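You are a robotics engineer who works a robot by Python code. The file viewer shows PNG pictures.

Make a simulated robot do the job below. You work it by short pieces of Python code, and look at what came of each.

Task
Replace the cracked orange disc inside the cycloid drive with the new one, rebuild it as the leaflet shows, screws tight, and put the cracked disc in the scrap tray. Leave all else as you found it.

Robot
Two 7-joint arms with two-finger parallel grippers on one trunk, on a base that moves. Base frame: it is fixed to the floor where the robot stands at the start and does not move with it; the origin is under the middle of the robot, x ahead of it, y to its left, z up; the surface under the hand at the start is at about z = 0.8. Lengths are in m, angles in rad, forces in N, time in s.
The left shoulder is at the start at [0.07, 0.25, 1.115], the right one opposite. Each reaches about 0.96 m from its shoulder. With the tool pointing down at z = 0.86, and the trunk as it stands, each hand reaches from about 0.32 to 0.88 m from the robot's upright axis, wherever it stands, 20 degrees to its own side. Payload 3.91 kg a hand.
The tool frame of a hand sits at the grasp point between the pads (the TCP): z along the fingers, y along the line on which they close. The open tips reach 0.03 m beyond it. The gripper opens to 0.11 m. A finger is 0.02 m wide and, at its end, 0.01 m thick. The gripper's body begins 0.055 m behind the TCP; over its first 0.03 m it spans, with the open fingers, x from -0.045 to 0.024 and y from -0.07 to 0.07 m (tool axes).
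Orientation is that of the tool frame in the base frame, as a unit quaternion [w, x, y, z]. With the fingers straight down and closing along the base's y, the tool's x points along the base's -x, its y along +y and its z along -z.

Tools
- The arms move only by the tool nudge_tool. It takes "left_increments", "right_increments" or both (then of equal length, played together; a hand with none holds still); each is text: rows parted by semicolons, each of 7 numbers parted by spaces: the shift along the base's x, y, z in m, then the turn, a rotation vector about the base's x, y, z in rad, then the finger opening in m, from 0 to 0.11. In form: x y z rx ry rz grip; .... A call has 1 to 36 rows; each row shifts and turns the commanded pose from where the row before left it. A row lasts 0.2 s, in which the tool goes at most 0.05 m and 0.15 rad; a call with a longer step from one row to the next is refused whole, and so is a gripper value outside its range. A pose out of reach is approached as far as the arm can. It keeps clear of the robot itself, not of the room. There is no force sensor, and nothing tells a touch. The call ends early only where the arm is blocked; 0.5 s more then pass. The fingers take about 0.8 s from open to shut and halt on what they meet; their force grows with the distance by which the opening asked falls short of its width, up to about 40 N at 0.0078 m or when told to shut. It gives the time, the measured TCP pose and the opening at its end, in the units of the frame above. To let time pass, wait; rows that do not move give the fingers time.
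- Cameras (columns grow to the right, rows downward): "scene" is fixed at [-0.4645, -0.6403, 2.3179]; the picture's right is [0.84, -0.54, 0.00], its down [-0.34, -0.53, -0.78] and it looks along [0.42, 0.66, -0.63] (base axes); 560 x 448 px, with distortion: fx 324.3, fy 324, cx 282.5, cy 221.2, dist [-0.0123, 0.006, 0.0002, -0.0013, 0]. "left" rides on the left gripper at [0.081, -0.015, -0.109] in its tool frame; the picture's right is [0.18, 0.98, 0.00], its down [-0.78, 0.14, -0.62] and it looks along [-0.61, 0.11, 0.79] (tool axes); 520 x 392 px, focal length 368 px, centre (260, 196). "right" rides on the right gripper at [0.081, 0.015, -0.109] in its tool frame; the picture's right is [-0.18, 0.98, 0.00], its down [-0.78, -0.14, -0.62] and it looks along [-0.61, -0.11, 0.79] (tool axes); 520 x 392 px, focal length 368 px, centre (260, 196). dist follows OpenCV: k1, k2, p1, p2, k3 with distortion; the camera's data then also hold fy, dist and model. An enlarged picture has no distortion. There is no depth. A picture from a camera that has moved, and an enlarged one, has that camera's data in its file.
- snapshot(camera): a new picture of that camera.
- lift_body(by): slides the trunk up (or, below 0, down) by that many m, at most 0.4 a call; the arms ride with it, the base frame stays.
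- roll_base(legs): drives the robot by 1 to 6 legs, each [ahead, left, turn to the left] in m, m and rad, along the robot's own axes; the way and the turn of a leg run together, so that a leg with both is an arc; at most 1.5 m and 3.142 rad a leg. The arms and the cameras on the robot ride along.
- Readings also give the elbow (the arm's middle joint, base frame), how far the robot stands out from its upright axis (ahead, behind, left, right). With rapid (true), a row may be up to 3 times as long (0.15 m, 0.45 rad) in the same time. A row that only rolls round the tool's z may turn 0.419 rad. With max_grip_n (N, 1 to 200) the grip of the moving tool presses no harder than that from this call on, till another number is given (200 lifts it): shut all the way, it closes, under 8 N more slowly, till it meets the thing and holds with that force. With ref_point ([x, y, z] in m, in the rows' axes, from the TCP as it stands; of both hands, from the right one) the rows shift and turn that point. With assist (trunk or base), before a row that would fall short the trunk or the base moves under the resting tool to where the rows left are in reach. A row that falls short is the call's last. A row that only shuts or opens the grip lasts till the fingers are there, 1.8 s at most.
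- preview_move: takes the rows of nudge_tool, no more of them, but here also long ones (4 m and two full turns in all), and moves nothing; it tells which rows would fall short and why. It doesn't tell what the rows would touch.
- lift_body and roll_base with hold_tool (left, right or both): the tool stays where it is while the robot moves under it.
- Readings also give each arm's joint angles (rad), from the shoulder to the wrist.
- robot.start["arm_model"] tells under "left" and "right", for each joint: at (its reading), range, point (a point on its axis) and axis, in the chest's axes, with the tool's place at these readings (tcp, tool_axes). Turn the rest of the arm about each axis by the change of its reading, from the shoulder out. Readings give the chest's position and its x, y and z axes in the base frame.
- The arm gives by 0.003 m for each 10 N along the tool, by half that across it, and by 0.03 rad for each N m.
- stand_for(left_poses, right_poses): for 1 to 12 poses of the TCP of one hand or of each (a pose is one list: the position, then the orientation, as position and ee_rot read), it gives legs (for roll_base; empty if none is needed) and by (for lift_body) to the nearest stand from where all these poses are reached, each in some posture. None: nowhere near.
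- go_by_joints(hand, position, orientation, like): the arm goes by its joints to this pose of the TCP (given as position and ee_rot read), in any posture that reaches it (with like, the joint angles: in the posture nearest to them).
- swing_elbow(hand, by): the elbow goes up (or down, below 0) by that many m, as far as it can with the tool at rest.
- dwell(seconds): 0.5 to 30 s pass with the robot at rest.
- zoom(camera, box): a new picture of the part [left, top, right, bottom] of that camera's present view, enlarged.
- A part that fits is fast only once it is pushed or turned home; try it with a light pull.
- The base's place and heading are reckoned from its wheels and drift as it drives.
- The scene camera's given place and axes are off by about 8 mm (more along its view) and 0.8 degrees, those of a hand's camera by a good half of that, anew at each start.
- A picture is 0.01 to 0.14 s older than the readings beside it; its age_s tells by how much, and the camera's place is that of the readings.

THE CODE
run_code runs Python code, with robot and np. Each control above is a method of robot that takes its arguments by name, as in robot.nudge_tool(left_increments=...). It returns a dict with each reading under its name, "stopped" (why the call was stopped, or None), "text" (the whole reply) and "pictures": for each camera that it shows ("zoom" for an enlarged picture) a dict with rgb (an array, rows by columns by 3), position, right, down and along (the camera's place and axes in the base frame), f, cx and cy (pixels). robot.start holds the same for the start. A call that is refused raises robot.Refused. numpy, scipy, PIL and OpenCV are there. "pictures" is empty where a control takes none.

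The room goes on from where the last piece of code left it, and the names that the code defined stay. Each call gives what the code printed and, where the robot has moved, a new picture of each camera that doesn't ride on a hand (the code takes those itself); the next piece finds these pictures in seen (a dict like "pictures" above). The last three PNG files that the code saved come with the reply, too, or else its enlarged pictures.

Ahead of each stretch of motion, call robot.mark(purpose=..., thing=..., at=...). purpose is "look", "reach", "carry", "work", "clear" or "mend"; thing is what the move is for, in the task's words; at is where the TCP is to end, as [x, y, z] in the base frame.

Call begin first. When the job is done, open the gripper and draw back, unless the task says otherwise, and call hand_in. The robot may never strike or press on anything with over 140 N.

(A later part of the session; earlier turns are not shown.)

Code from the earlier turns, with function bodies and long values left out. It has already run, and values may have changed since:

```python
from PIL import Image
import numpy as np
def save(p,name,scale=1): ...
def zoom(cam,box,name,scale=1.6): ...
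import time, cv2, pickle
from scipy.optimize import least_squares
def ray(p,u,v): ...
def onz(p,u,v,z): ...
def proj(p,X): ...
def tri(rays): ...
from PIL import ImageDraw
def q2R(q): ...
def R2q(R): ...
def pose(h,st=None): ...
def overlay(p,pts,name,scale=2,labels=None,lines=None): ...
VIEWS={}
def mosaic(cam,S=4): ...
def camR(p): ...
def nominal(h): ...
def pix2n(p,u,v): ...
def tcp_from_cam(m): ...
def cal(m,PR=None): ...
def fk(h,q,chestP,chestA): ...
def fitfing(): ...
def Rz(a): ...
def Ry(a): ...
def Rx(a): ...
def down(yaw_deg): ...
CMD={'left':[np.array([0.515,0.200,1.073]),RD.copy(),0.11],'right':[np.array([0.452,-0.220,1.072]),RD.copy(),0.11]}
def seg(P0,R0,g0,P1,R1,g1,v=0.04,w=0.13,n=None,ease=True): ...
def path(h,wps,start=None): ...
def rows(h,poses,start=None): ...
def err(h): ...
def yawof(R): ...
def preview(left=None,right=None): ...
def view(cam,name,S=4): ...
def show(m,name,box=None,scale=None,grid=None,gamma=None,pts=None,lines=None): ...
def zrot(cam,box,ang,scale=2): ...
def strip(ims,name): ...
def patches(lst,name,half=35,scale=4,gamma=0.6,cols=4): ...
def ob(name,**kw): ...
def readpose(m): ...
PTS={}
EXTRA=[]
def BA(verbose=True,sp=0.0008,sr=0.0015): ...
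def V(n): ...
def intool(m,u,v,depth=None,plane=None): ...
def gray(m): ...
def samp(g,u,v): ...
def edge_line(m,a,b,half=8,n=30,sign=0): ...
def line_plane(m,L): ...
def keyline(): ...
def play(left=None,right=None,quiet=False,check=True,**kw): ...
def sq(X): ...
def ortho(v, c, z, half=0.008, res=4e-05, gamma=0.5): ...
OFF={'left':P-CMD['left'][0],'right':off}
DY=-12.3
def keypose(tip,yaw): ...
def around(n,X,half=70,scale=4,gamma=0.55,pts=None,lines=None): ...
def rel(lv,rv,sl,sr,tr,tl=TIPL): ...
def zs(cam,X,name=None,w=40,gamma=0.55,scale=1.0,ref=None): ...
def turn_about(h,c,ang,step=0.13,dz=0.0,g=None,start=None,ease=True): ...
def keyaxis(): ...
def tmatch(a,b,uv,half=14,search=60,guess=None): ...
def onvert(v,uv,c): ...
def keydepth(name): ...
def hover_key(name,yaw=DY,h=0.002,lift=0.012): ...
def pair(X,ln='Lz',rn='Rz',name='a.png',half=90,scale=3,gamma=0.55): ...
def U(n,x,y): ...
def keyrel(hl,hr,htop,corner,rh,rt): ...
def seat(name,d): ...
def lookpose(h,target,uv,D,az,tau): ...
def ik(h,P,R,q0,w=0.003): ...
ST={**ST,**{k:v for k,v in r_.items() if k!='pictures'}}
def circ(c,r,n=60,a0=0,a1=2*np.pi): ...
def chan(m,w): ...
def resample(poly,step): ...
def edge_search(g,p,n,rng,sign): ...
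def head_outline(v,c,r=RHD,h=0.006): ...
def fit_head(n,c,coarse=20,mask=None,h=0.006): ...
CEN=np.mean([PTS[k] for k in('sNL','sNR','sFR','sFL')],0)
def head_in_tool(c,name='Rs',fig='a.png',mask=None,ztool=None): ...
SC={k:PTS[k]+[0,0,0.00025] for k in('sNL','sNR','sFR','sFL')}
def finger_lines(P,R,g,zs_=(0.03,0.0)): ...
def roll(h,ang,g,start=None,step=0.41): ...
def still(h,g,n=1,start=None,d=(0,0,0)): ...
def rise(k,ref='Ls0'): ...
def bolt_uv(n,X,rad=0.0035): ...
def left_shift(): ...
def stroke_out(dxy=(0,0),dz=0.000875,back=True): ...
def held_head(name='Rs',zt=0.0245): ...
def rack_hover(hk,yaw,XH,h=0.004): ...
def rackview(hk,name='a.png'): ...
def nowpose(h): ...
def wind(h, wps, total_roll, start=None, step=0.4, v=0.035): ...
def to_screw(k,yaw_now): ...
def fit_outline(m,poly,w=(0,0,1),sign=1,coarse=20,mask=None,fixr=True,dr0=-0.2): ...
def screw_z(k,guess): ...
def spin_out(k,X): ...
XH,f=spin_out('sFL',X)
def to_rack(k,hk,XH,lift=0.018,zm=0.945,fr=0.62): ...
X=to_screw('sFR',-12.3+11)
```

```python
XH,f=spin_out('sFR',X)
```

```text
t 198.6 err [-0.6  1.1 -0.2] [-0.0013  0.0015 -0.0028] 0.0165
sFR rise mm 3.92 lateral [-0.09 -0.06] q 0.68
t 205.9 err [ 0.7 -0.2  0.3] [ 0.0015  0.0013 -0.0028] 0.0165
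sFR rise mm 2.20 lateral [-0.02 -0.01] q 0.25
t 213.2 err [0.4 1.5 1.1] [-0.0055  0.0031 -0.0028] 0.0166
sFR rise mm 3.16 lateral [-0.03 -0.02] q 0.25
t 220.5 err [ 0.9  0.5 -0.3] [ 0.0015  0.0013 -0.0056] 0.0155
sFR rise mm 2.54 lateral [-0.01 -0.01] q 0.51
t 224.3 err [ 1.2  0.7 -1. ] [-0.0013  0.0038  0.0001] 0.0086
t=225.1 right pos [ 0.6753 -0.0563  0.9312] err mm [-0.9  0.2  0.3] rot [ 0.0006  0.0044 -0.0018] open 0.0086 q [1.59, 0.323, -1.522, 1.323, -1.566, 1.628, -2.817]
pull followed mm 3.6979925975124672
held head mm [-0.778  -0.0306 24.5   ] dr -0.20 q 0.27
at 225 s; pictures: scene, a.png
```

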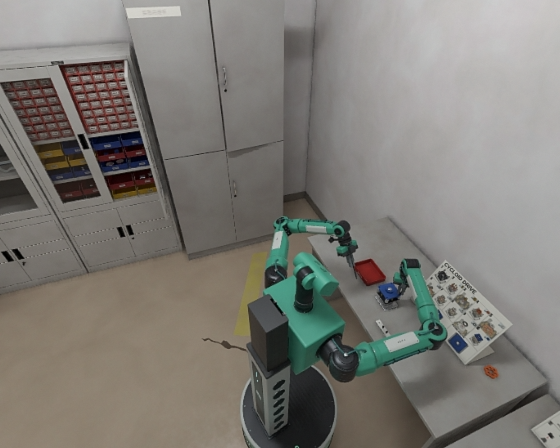

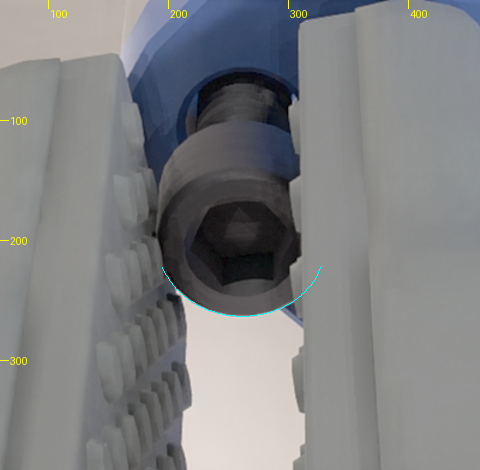

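```python
to_rack('sFR','h4',XH,lift=0.022,zm=0.95,fr=0.55)
robot.mark(purpose='reach',thing='blue cover',at=[CEN[0],CEN[1],0.917])
play(right=path('right',[dict(d=(0,0,0.03),n=1),dict(p=(0.55,-0.065,0.955),g=0.06,ease=False),dict(p=np.r_[CEN[:2],0.96]-OFF['right'],R=down(DY),g=0.11),dict(n=1)]))
view('right','R11'); view('left','L10')
show('R11','a.png',gamma=.7)
```

```text
t=227.6 right pos [ 0.5059 -0.0921  0.8544] err mm [-0.  -0.2 -0.9] rot [-0.0002 -0.002   0.0002] open 0.0086 q [1.471, 0.578, -1.6, 1.962, -1.686, 1.524, -1.539]
[-0.8659 -1.1037 -1.6235]
t=228.5 right pos [ 0.5035 -0.0926  0.8486] err mm [-1.8  0.2  0.1] rot [-0.0022 -0.0018  0.0022] open 0.0086 q [1.463, 0.579, -1.607, 1.963, -1.698, 1.517, -1.539]
TCP z 0.8484810122842563
t=229.1 right pos [ 0.503  -0.0925  0.8489] err mm [-2.3  0.3  0.4] rot [-0.0022 -0.0018  0.0022] open 0.0177 q [1.463, 0.579, -1.607, 1.965, -1.696, 1.517, -1.538]
t=231.3 right pos [ 0.647  -0.0099  0.9611] err mm [-0.  -0.4  1.4] rot [-0.0058  0.0026  0.0002] open 0.11 q [1.602, 0.257, -1.503, 1.368, -1.56, 1.653, -1.813]
at 231 s; pictures: scene, b.png, a.png
```

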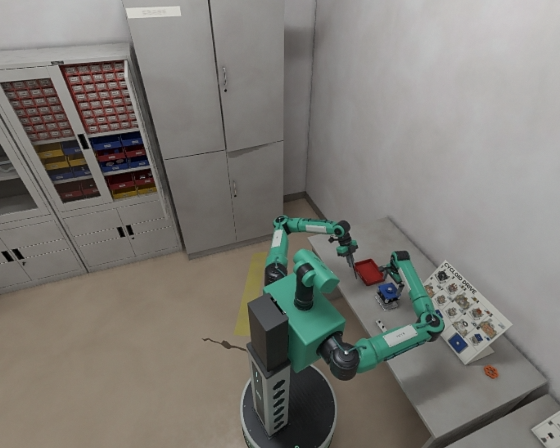

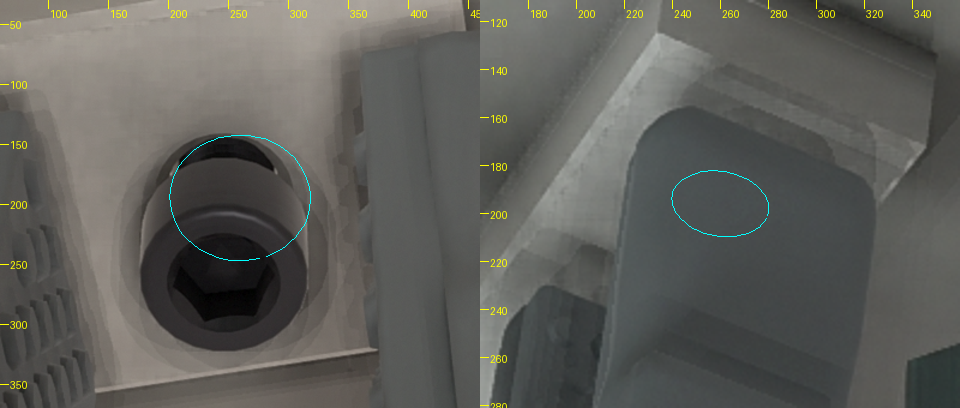

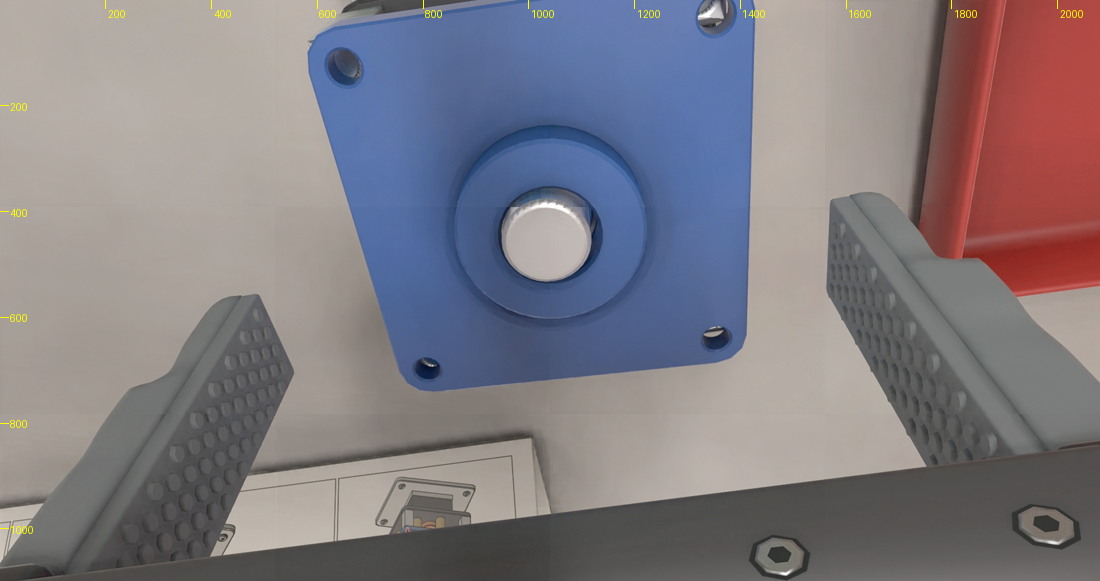

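```python
def topview(n,c,z,half=0.055,px=900,yaw=DY,gamma=0.6,grid=0.01,lines=None,pts=None):
    # up = table's u axis (away from the robot), left = table's w axis; ticks in mm from c
    v=V(n) if isinstance(n,str) else n; res=2*half/px; s=(np.arange(px)+.5)*res-half; R_=Rz(np.radians(yaw))
    loc=np.stack([-s[:,None]+0*s[None,:],-s[None,:]+0*s[:,None],np.zeros((px,px))],-1)
    X=loc@R_.T+np.array([c[0],c[1],z])
    uv=proj(v,X.reshape(-1,3)).reshape(px,px,2).astype(np.float32)-0.5
    im=cv2.remap(v['rgb'],uv[...,0],uv[...,1],cv2.INTER_CUBIC); im=Image.fromarray((255*(im/255.)**gamma).astype(np.uint8)); d=ImageDraw.Draw(im)
    if grid:
        for k in range(-int(half/grid),int(half/grid)+1):
            q=(half-k*grid)/res; d.line([(q,0),(q,8)],fill=(255,255,0)); d.text((q+2,8),str(int(round(k*grid*1000))),fill=(255,255,0)); d.line([(0,q),(8,q)],fill=(255,255,0)); d.text((10,q-5),str(int(round(k*grid*1000))),fill=(255,255,0))
    def tp(Xs):
        Xs=np.array(Xs); o=v['position']; Xs=o+(Xs-o)*((z-o[2])/(Xs[:,2]-o[2]))[:,None]
        l=(Xs-np.array([c[0],c[1],z]))@R_; return np.stack([(half-l[:,1])/res,(half-l[:,0])/res],1)
    for L in (lines or []): d.line([tuple(a) for a in tp(L)],fill=(0,255,255))
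    if pts is not None:
        for a in tp(pts): d.ellipse([a[0]-2,a[1]-2,a[0]+2,a[1]+2],outline=(255,0,255))
    return im
ZC=0.8933
topview('R11',CEN,ZC,lines=[circ(np.r_[PTS[k][:2],ZC],0.0033) for k in SC]).save('a.png')
show('L10','b.png',(800,200,1100,520),scale=2,gamma=.7);
```

```text
at 231 s; pictures: a.png, b.png
```

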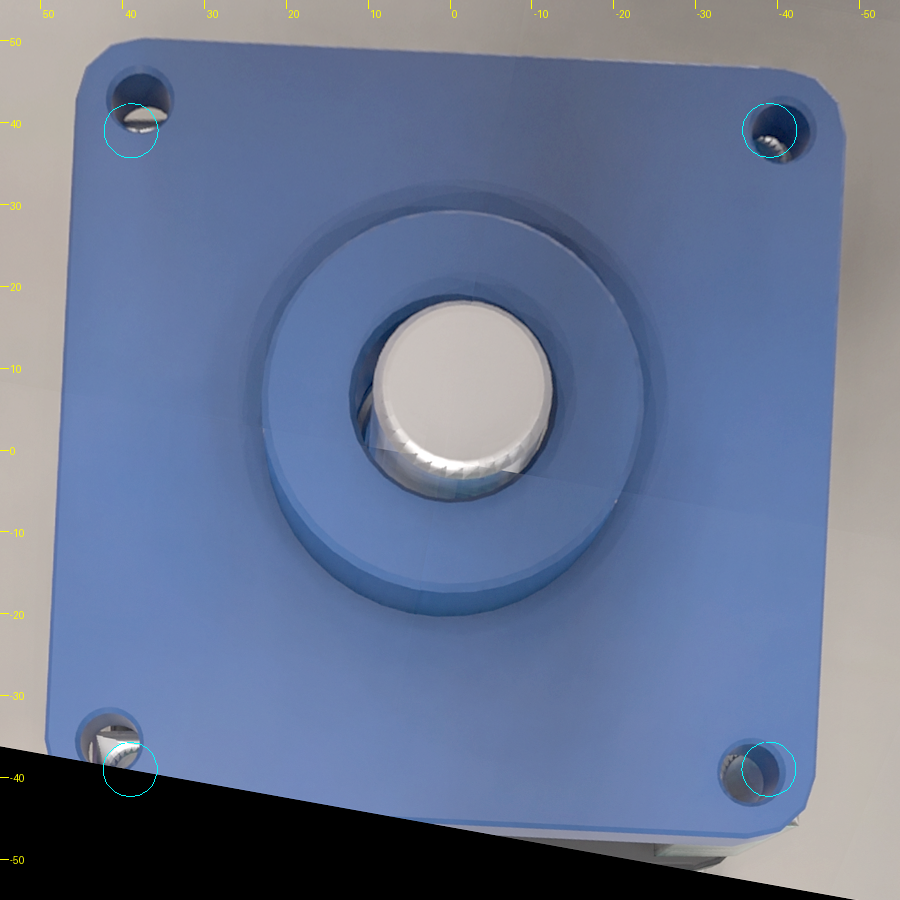

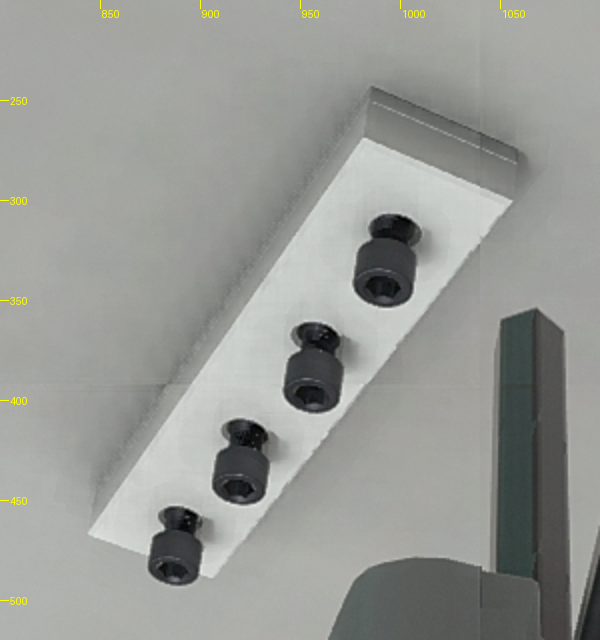

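```python
def T2B(u,w,z=0): return np.array([CEN[0],CEN[1],0])+Rz(np.radians(DY))@np.array([u,w,0])+[0,0,z]
P,R=nowpose('right'); tgt=T2B(0.0017,0.0007,0.9165)
play(right=path('right',[dict(d=tgt-P,R=down(-15),v=0.015),dict(g=0.099,n=1)]))
view('right','R12')
play(right=still('right',0.0,1))
view('right','R13')
robot.mark(purpose='carry',thing='blue cover',at=[0.583,-0.303,0.835])
play(right=path('right',[dict(d=(0,0,0.026),v=0.007)]))
view('left','L11'); show('L11','a.png',(1250,150,1900,750),gamma=.6); show('R13','b.png',gamma=.7)
```

```text
t=233.0 right pos [ 0.6481 -0.0065  0.9146] err mm [-0.4  2.  -0.1] rot [-0.0034  0.0045  0.0012] open 0.099 q [1.543, 0.251, -1.536, 1.361, -1.606, 1.593, -1.773]
t=233.9 right pos [ 0.6479 -0.0068  0.9148] err mm [-0.6  1.7  0.1] rot [-0.0015  0.0042  0.0032] open 0.093 q [1.543, 0.253, -1.536, 1.363, -1.606, 1.593, -1.773]
t=235.2 right pos [ 0.6487 -0.0067  0.9411] err mm [0.2 1.8 0.4] rot [-0.0015  0.0042  0.0052] open 0.093 q [1.574, 0.251, -1.515, 1.363, -1.58, 1.627, -1.772]
at 235 s; pictures: scene, a.png, b.png
```

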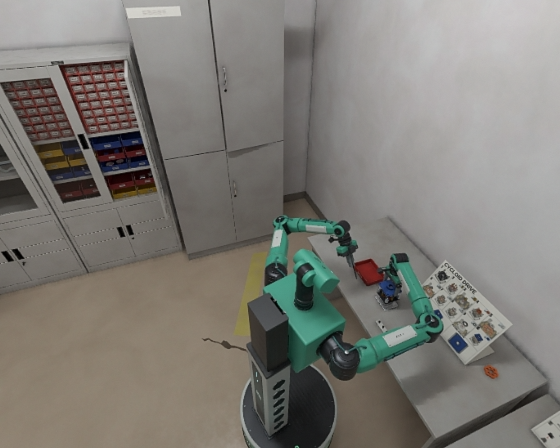

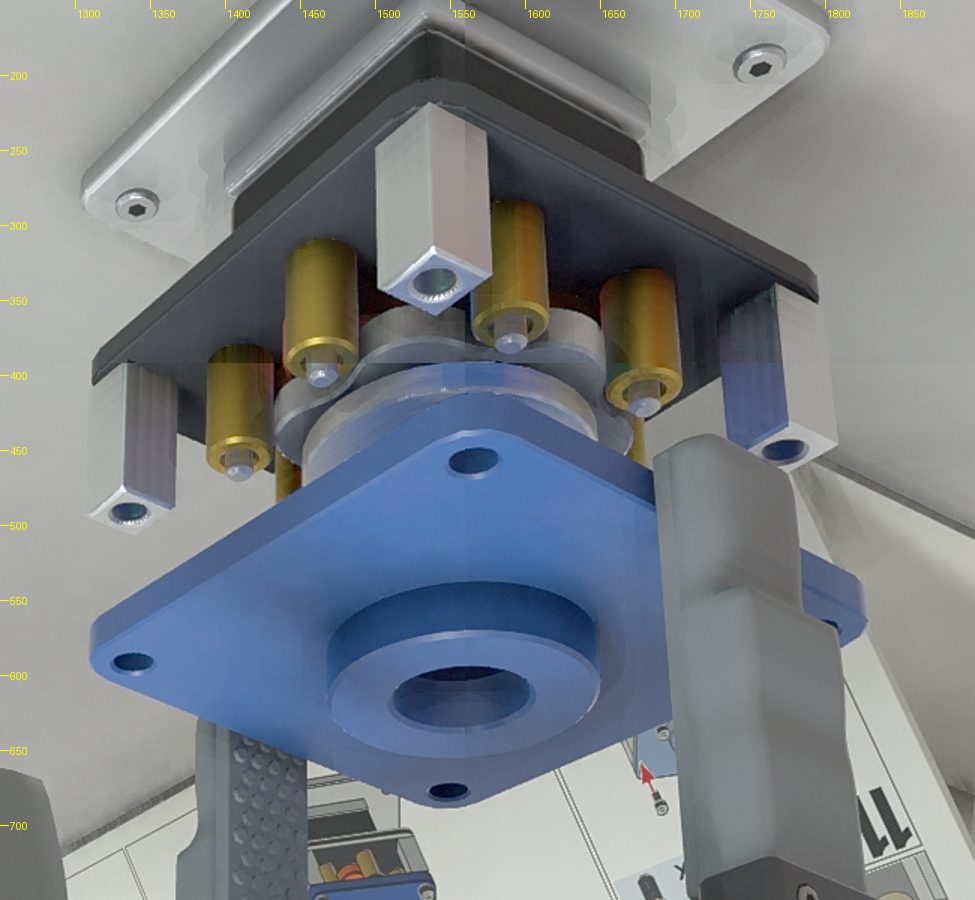

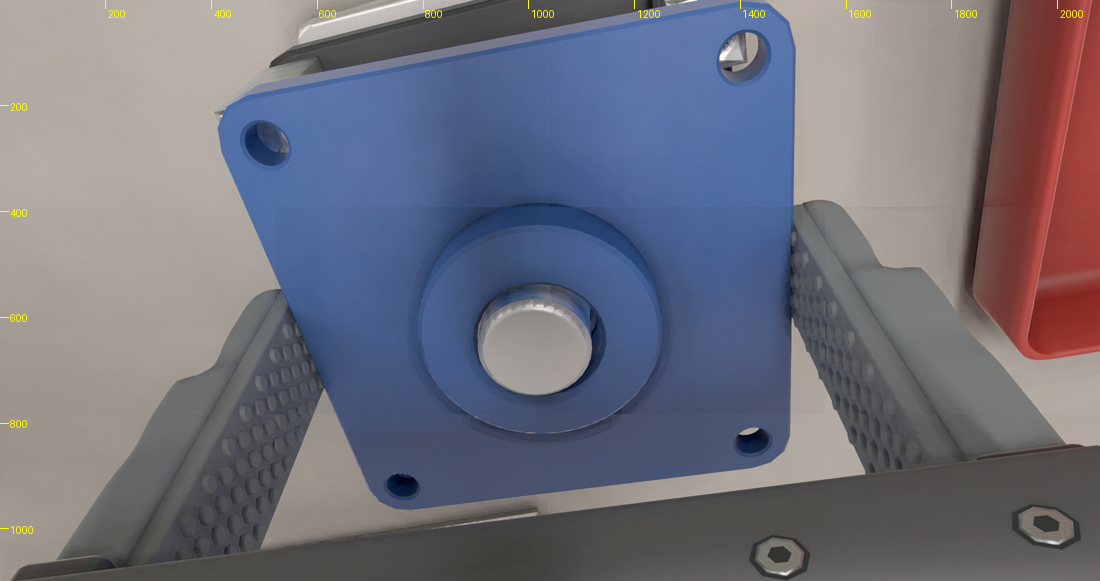

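```python
view('right','R14'); show('R14','a.png',(750,330,1300,850),gamma=.45,scale=1.2)
```

```text
at 235 s; pictures: a.png
```

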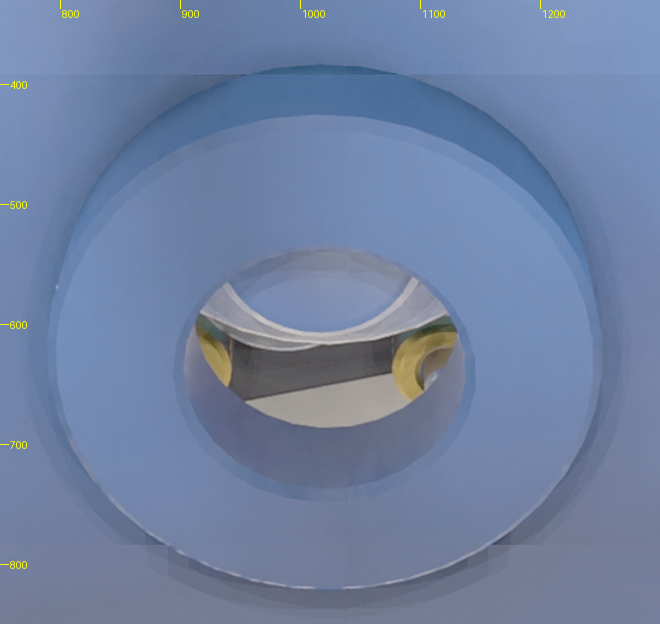

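```python
PLACE={}
pc=np.array([0.590,-0.300,0.8322])
play(right=path('right',[dict(d=(0,-0.005,0.012),n=1),dict(p=(0.62,-0.14,0.945),ease=False,v=0.035),dict(p=pc+[0,0.02,0.04],R=down(DY),ease=False,v=0.035),dict(p=pc+[0,0,0.01],n=2,ease=False),dict(p=pc,n=2,ease=False)]))
print(nowpose('right')[0])
view('left','L12'); show('L12','a.png',(1250,150,1900,750),gamma=.6)
view('right','R15'); show('R15','b.png',gamma=.7)
```

```text
t=239.2 right pos [ 0.5903 -0.3001  0.8326] err mm [ 0.3 -0.1  0.4] rot [-0.0002 -0.002  -0.0018] open 0.093 q [1.429, 0.927, -1.593, 1.751, -1.684, 1.449, -2.094]
[ 0.5906 -0.3007  0.8332]
at 239 s; pictures: scene, a.png, b.png
```

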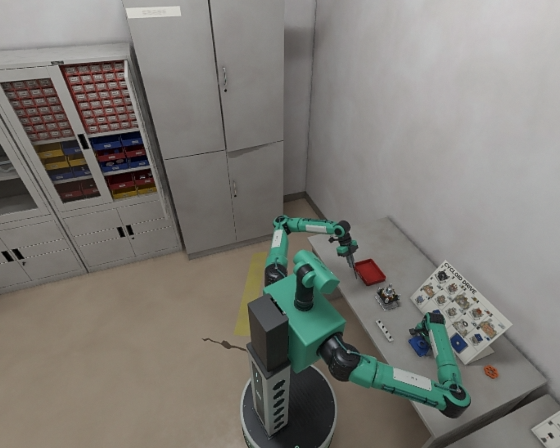

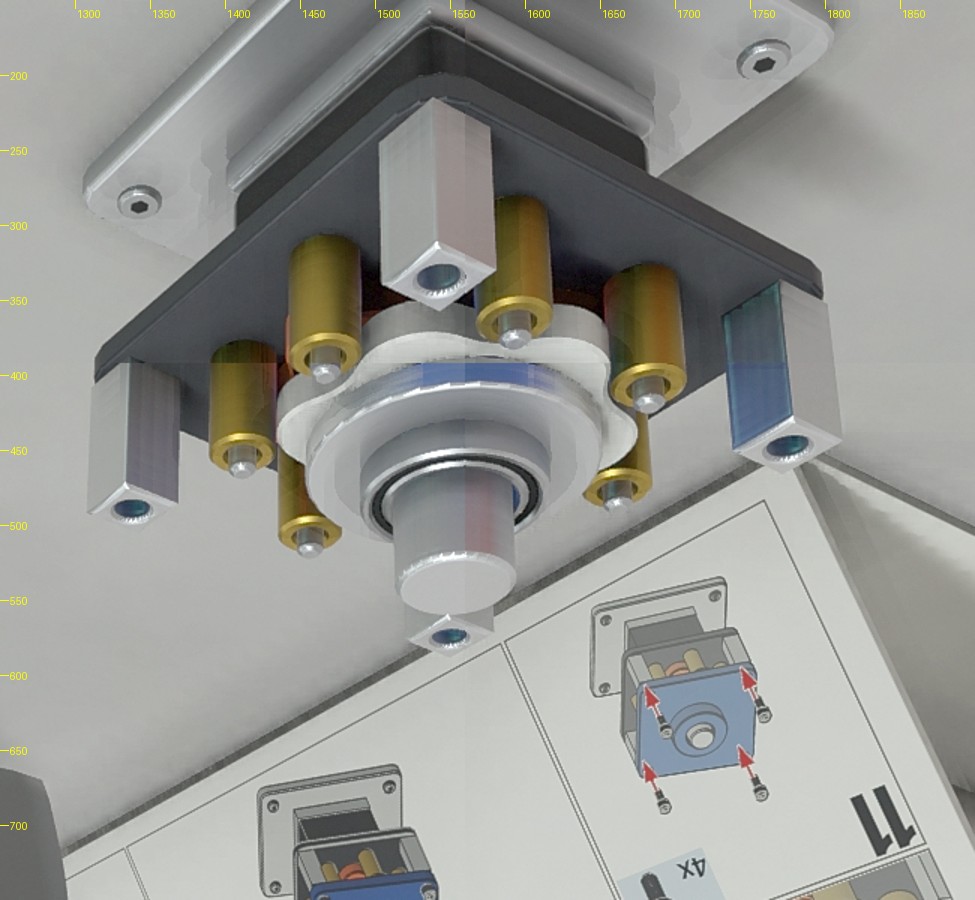

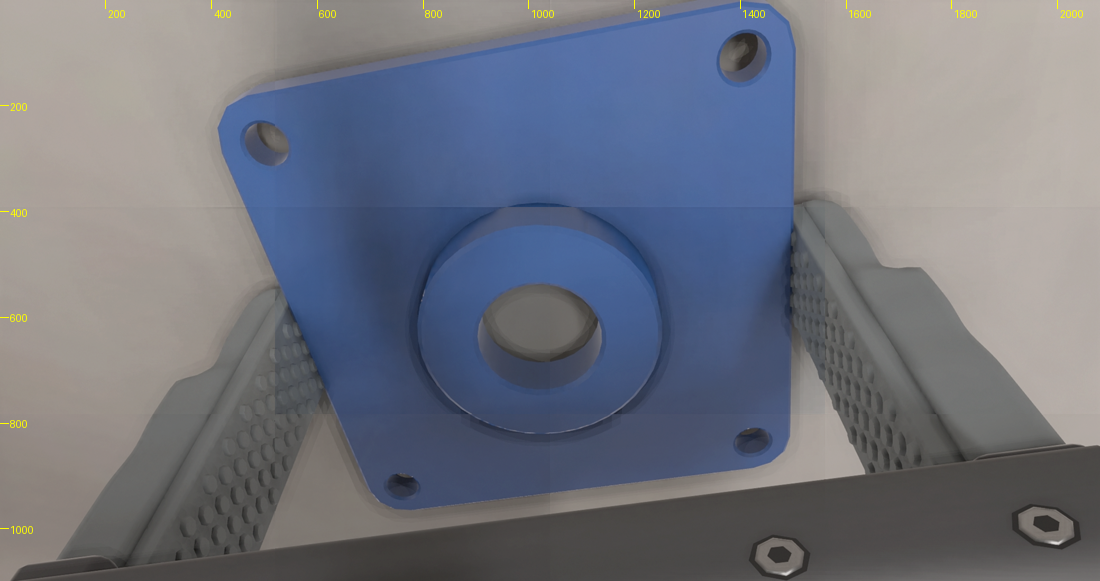

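```python
robot.mark(purpose='clear',thing='blue cover',at=list(pc+[0,0,0.04]))
play(right=still('right',0.108,1,d=(0,0,-0.0003)))
view('right','R16'); PLACE['cover']=[np.array(c) for c in CMD['right']]
print(tmatch('R15','R16',(505,270),half=50,search=20),tmatch('R15','R16',(1408,108),half=50,search=20),tmatch('R15','R16',(1420,833),half=40,search=20))
robot.mark(purpose='reach',thing='output flange',at=[CEN[0],CEN[1],0.925])
play(right=path('right',[dict(d=(0,0.003,0.035),n=1),dict(p=(0.615,-0.17,0.95),g=0.08,ease=False),dict(p=np.r_[CEN[:2],0.975],g=0.06),dict(n=1)]))
view('right','R17'); view('left','L13'); show('R17','a.png',(500,0,1500,800),gamma=.6)
```

```text
t=239.9 right pos [ 0.5908 -0.3003  0.8325] err mm [ 0.8 -0.3  0.6] rot [ 0.      0.     -0.0018] open 0.1083 q [1.429, 0.925, -1.593, 1.747, -1.682, 1.45, -2.096]
(array([516.0248, 250.6255]), np.float32(0.8777964)) (array([1403.7598,   88.    ]), np.float32(0.8351434)) (array([1414.1767,  813.    ]), np.float32(0.7313328))
t=243.5 right pos [ 0.6475 -0.0093  0.9749] err mm [ 0.5  0.4 -0.1] rot [ 0.0042  0.0016 -0.0038] open 0.0594 q [1.635, 0.258, -1.518, 1.365, -1.524, 1.646, -1.813]
at 244 s; pictures: scene, a.png
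```

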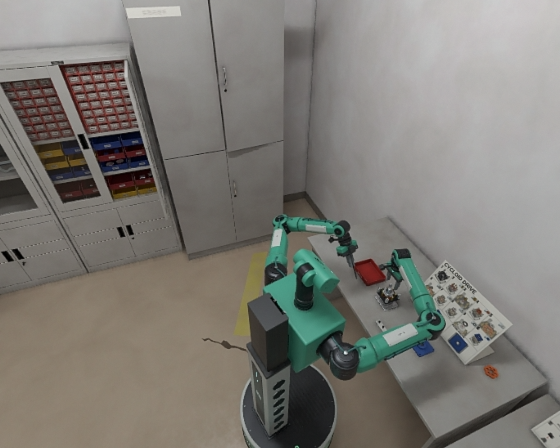

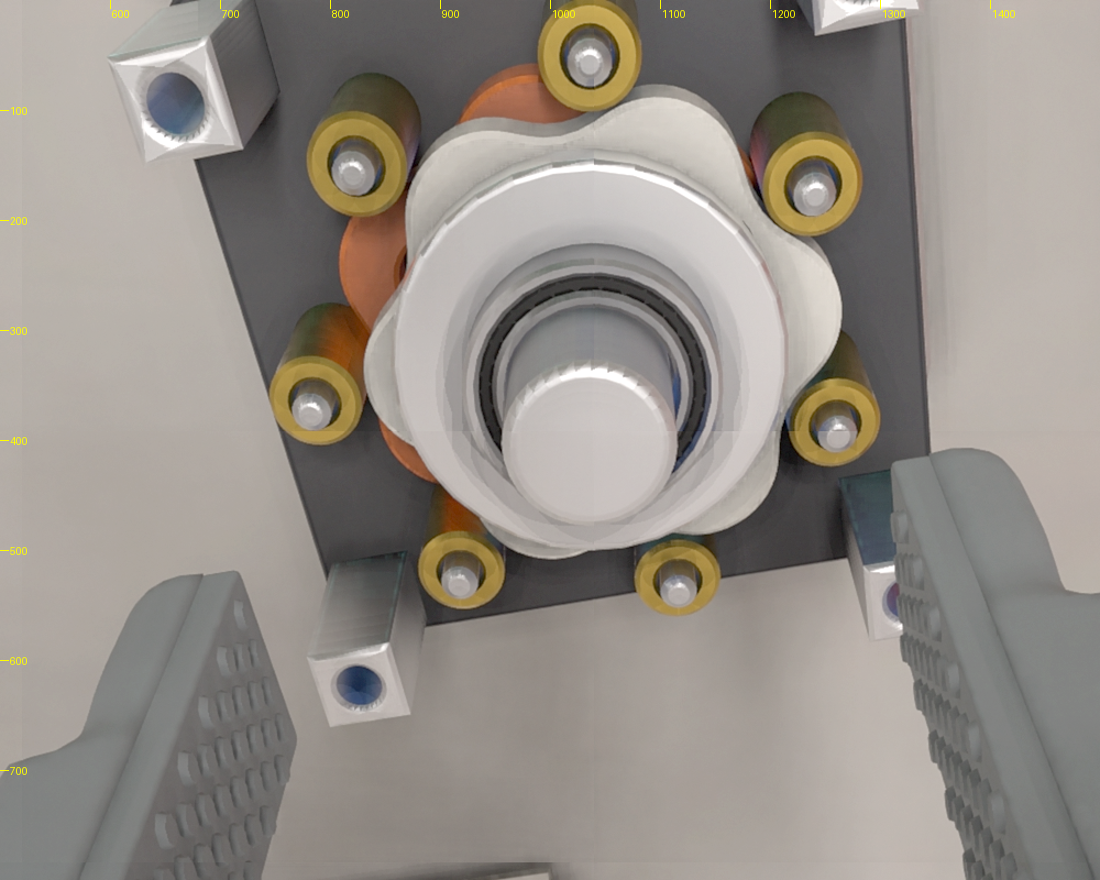

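```python
def fit_circle3(views,c0,r0,w=(.33,.33,.33),sign=0,free='xyz',rng=(6,3,2),masks=None,n=120,prior=None,ret=False):
    # fit a horizontal circle to edges in several views; free: subset of 'xyzr'
    x=np.r_[c0,r0].astype(float); idx=['xyzr'.index(k) for k in free]
    for rg in rng:
        data=[]
        for i,nm in enumerate(views):
            v=V(nm); C=circ(x[:3],x[3],n); uv=proj(v,C); uv2=proj(v,circ(x[:3],x[3]+1e-4,n))
            t=np.roll(uv,-1,0)-np.roll(uv,1,0); t/=np.linalg.norm(t,axis=1)[:,None]; nn=np.stack([t[:,1],-t[:,0]],1); nn*=np.sign(((uv2-uv)*nn).sum(1))[:,None]
            k=(uv[:,0]>3)&(uv[:,1]>3)&(uv[:,0]<v['rgb'].shape[1]-3)&(uv[:,1]<v['rgb'].shape[0]-3)
            if masks and masks[i] is not None: k&=masks[i](uv,nn)
            e,st=edge_search(chan(VIEWS[nm],w),uv[k],nn[k],rg,sign)
            data.append((v,k,uv[k]+nn[k]*e[:,None],nn[k],np.clip(st/max(1e-6,np.median(st)),0,1)))
        def res(y):
            xx=x.copy(); xx[idx]=y
            return np.concatenate([((proj(v,circ(xx[:3],xx[3],n))[k]-q)*nn).sum(1)*wt for v,k,q,nn,wt in data])
        s=least_squares(res,x[idx],loss='cauchy',f_scale=0.6,x_scale=0.001); x[idx]=s.x
    return x,np.median(np.abs(s.fun))
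for nm in('R13','R15','R16'):
    m=VIEWS[nm]; P,R=readpose(m); pts=[]
    for uv0 in ((505,270),(1408,108),(1420,833),(760,918)):
        uv=np.array(uv0,float) if nm=='R13' else tmatch('R13',nm,uv0,half=45,search=35)[0]
        c=onz(V(nm),*uv,P[2]-(0.0215 if nm!='R16' else 0.025))
        x,q=fit_circle3([nm],c,0.004,w=(0,0,1),free='xyr',rng=(4,2)); pts.append((x,q))
    X=np.array([p[0][:3] for p in pts]); sd=np.mean([np.linalg.norm(X[i]-X[(i+1)%4]) for i in range(4)])
    cz=V(nm)['position'][2]; z=cz-(cz-X[0,2])*0.0781/sd
    print(nm,'side',sd,'cover top z',z,'in tool',P[2]-z,[round(p[0][3]*1000,2) for p in pts])
show('L13','a.png',(1280,230,1830,610),gamma=.6);
```

```text
R13 side 0.07825371375834644 cover top z 0.8933258212451426 in tool 0.021245550572493888 [np.float64(3.73), np.float64(3.83), np.float64(3.57), np.float64(3.54)]
R15 side 0.07816431891047393 cover top z 0.811816287592108 in tool 0.021393745254124852 [np.float64(3.75), np.float64(4.13), np.float64(4.1), np.float64(3.54)]
R16 side 0.07725547997278893 cover top z 0.8055336141271274 in tool 0.02645236627412717 [np.float64(3.73), np.float64(3.99), np.float64(4.18), np.float64(3.52)]
at 244 s; pictures: a.png
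```

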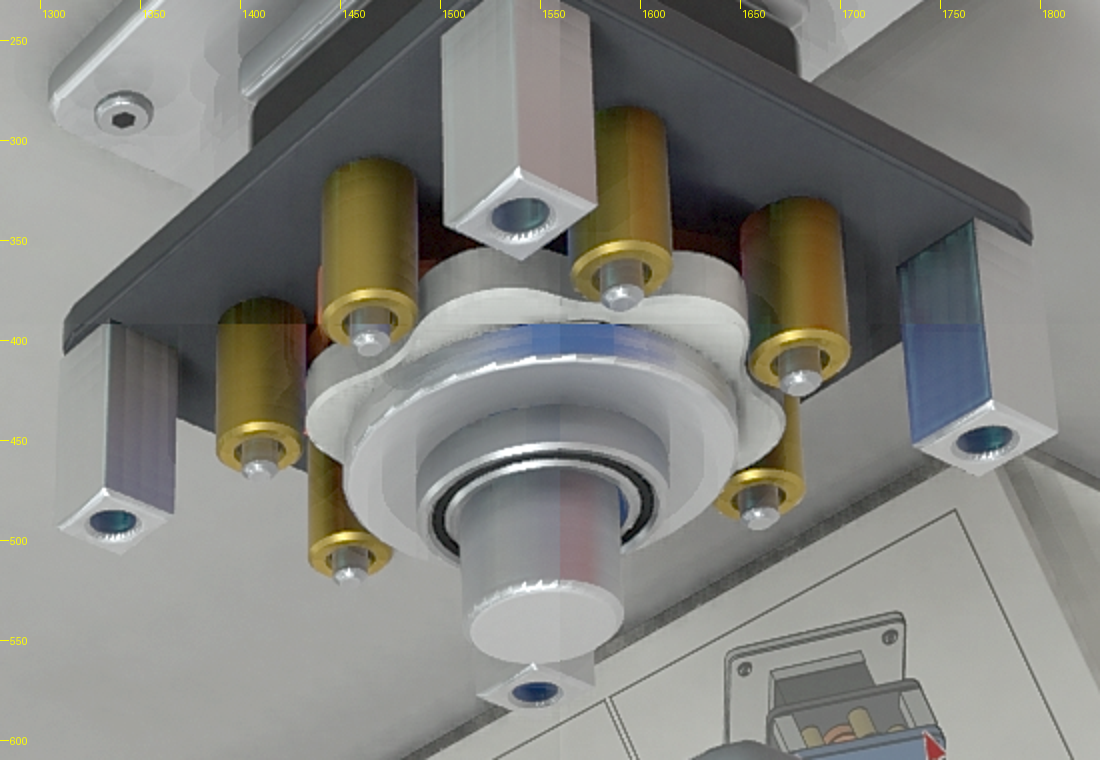

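```python
pr17=[(590,62),(814,195),(838,435),(679,593),(459,583),(311,412),(353,174)]
pr17=[(500+a/1.1,b/1.1) for a,b in pr17]
pl13=[(371,345),(622,298),(800,384),(761,520),None,(350,577),(259,471)]
for i,(a,b) in enumerate(zip(pr17,pl13)):
    if b: ob('pin%d'%i,R17=a,L13=(1280+b[0]/2,230+b[1]/2))
ob('boltNR',L13=tuple(bolt_uv('L13',PTS['boltNR']))); ob('boltNL',L13=tuple(bolt_uv('L13',PTS['boltNL'])))
ob('pNR',R17=(500+176/1.1,108/1.1),L13=(1280+113/2,230+524/2)); ob('pFR',R17=(500+361/1.1,689/1.1),L13=(1280+537/2,230+694/2))
EXTRA.append(lambda X:np.r_[(X['pNR']-X['sNR']+[0,0,0.014])/0.0003,(X['pFR']-X['sFR']+[0,0,0.014])/0.0003,[(X['pin%d'%i][2]-X['pin0'][2])/0.0001 for i in(1,2,3,5,6)]])
BA(False)
CEN=np.mean([PTS[k] for k in('sNL','sNR','sFR','sFL')],0); print(CEN)
dv=(PTS['sFR']+PTS['sFL']-PTS['sNR']-PTS['sNL']); dw=(PTS['sNL']+PTS['sFL']-PTS['sNR']-PTS['sFR']); print(np.degrees(np.arctan2(dv[1],dv[0])),np.degrees(np.arctan2(dw[1],dw[0]))-90)
def B2T(X): X=np.array(X); return np.r_[(Rz(np.radians(-DY))@(X[:3]-CEN))[:2],X[2]]
for k in PTS:
    if k[0]=='p': t=B2T(PTS[k]); print(k,t*1000,'r %.2f ang %.1f'%(np.hypot(*t[:2])*1000,np.degrees(np.arctan2(t[1],t[0]))))
print('shaft top',B2T(tri([ray(V('R17'),500+589/1.1,448/1.1),ray(V('L13'),1280+546/2,230+628/2)])[0])*1000)
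print('roller0 top',B2T(tri([ray(V('R17'),500+589/1.1,60/1.1),ray(V('L13'),1280+370/2,230+320/2)])[0])*1000)
print('roller1 top',B2T(tri([ray(V('R17'),500+812/1.1,184/1.1),ray(V('L13'),1280+622/2,230+273/2)])[0])*1000)
print('roller6 top',B2T(tri([ray(V('R17'),500+357/1.1,164/1.1),ray(V('L13'),1280+261/2,230+448/2)])[0])*1000)
topview('R17',CEN,0.8775,half=0.05).save('a.png')
```

```text
cost 46.61499278887099 dof 117
[ 0.6471 -0.0097  0.8992]
-12.361034872784858 -12.282339150841054
pin0 [-34.3073   7.889  881.7241] r 35.20 ang 167.0
pin1 [-15.2721  31.4928 881.6956] r 35.00 ang 115.9
pin2 [ 15.1608  31.5201 881.74  ] r 34.98 ang 64.3
pin3 [ 34.2175   7.7194 881.7388] r 35.08 ang 12.7
pin5 [ -0.284  -35.0607 881.6984] r 35.06 ang -90.5
pin6 [-27.5542 -21.8496 881.7057] r 35.17 ang -141.6
pNR [-38.8997 -39.0312 885.2139] r 55.11 ang -134.9
pFR [ 39.1276 -38.9402 885.3077] r 55.20 ang -44.9
shaft top [  0.2003   1.5489 908.147 ]
roller0 top [-33.8753   7.6168 877.7496]
roller1 top [-15.4189  31.7214 877.9797]
roller6 top [-27.5738 -21.6929 877.9156]
at 244 s; pictures: a.png
```

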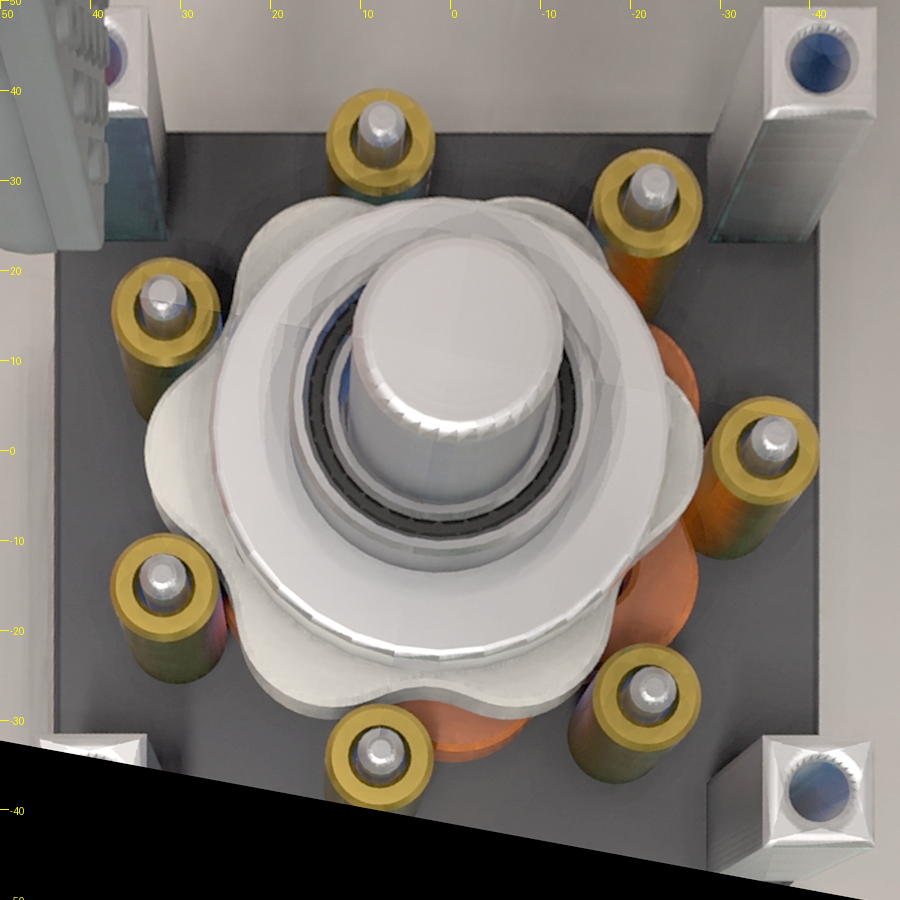

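```python
SH=T2B(0.0002,0.0015,0.9081)
P,R=nowpose('right'); 
play(right=path('right',[dict(d=np.r_[SH[:2],0.925]-P,g=0.030,v=0.017),dict(n=1)]))
view('right','R18'); P,R=nowpose('right')
x,q=fit_circle3(['R18'],SH,0.009,free='xyr',rng=(12,4,2),sign=0); print(x,q,R.T@(x[:3]-P))
show('R18','a.png',(700,300,1400,900),gamma=.8,lines=[proj(V('R18'),circ(x[:3],x[3]))]);
```

```text
t=244.8 right pos [ 0.6454 -0.0089  0.9264] err mm [-1.3 -0.8  1.2] rot [0.0004 0.004  0.0002] open 0.0298 q [1.573, 0.258, -1.555, 1.375, -1.573, 1.587, -1.808]
[ 0.6481 -0.0094  0.9081  0.0091] 0.44801363421167906 [-0.0016  0.0008  0.0176]
at 245 s; pictures: scene, a.png
```

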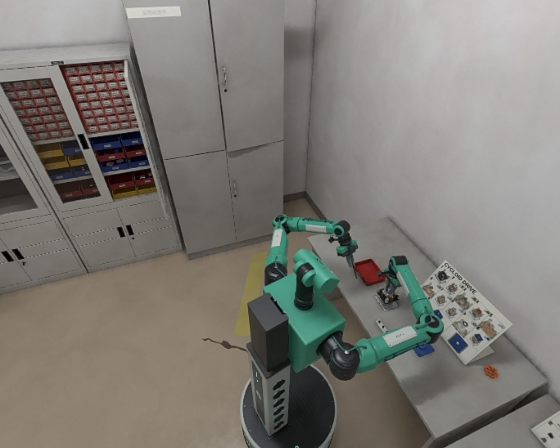

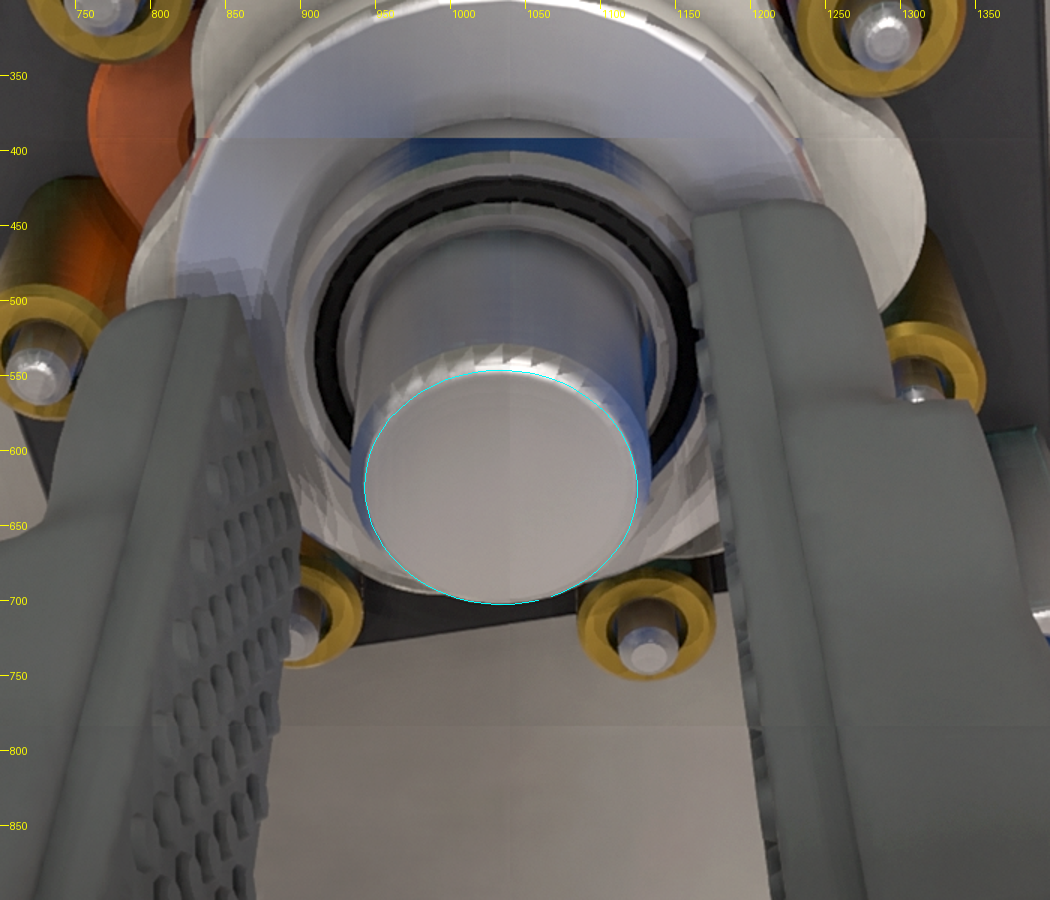

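```python
X=R.T@(x[:3]-P)
a=still('right',0.024,1,d=R@np.array([X[0],X[1],0])*[1,1,0]); a+=still('right',0.0,1,start=a[-1]); play(right=a)
view('right','R19')
robot.mark(purpose='carry',thing='output flange with its bearing',at=[0.585,-0.165,0.86])
play(right=path('right',[dict(d=(0,0,0.032),v=0.007)]))
view('left','L14'); view('right','R20'); show('L14','a.png',(1280,230,1830,750),gamma=.6); show('R20','b.png',(600,100,1500,900),gamma=.7)
```

```text
t=245.3 right pos [ 0.648  -0.0069  0.9254] err mm [-0.5  0.8  0.2] rot [0.0006 0.006  0.0002] open 0.0184 q [1.573, 0.255, -1.555, 1.365, -1.571, 1.588, -1.813]
t=247.0 right pos [ 0.647  -0.0079  0.9574] err mm [-1.5 -0.2  0.2] rot [0.0006 0.006  0.0002] open 0.0183 q [1.613, 0.255, -1.531, 1.365, -1.541, 1.628, -1.812]
at 247 s; pictures: scene, a.png, b.png
```

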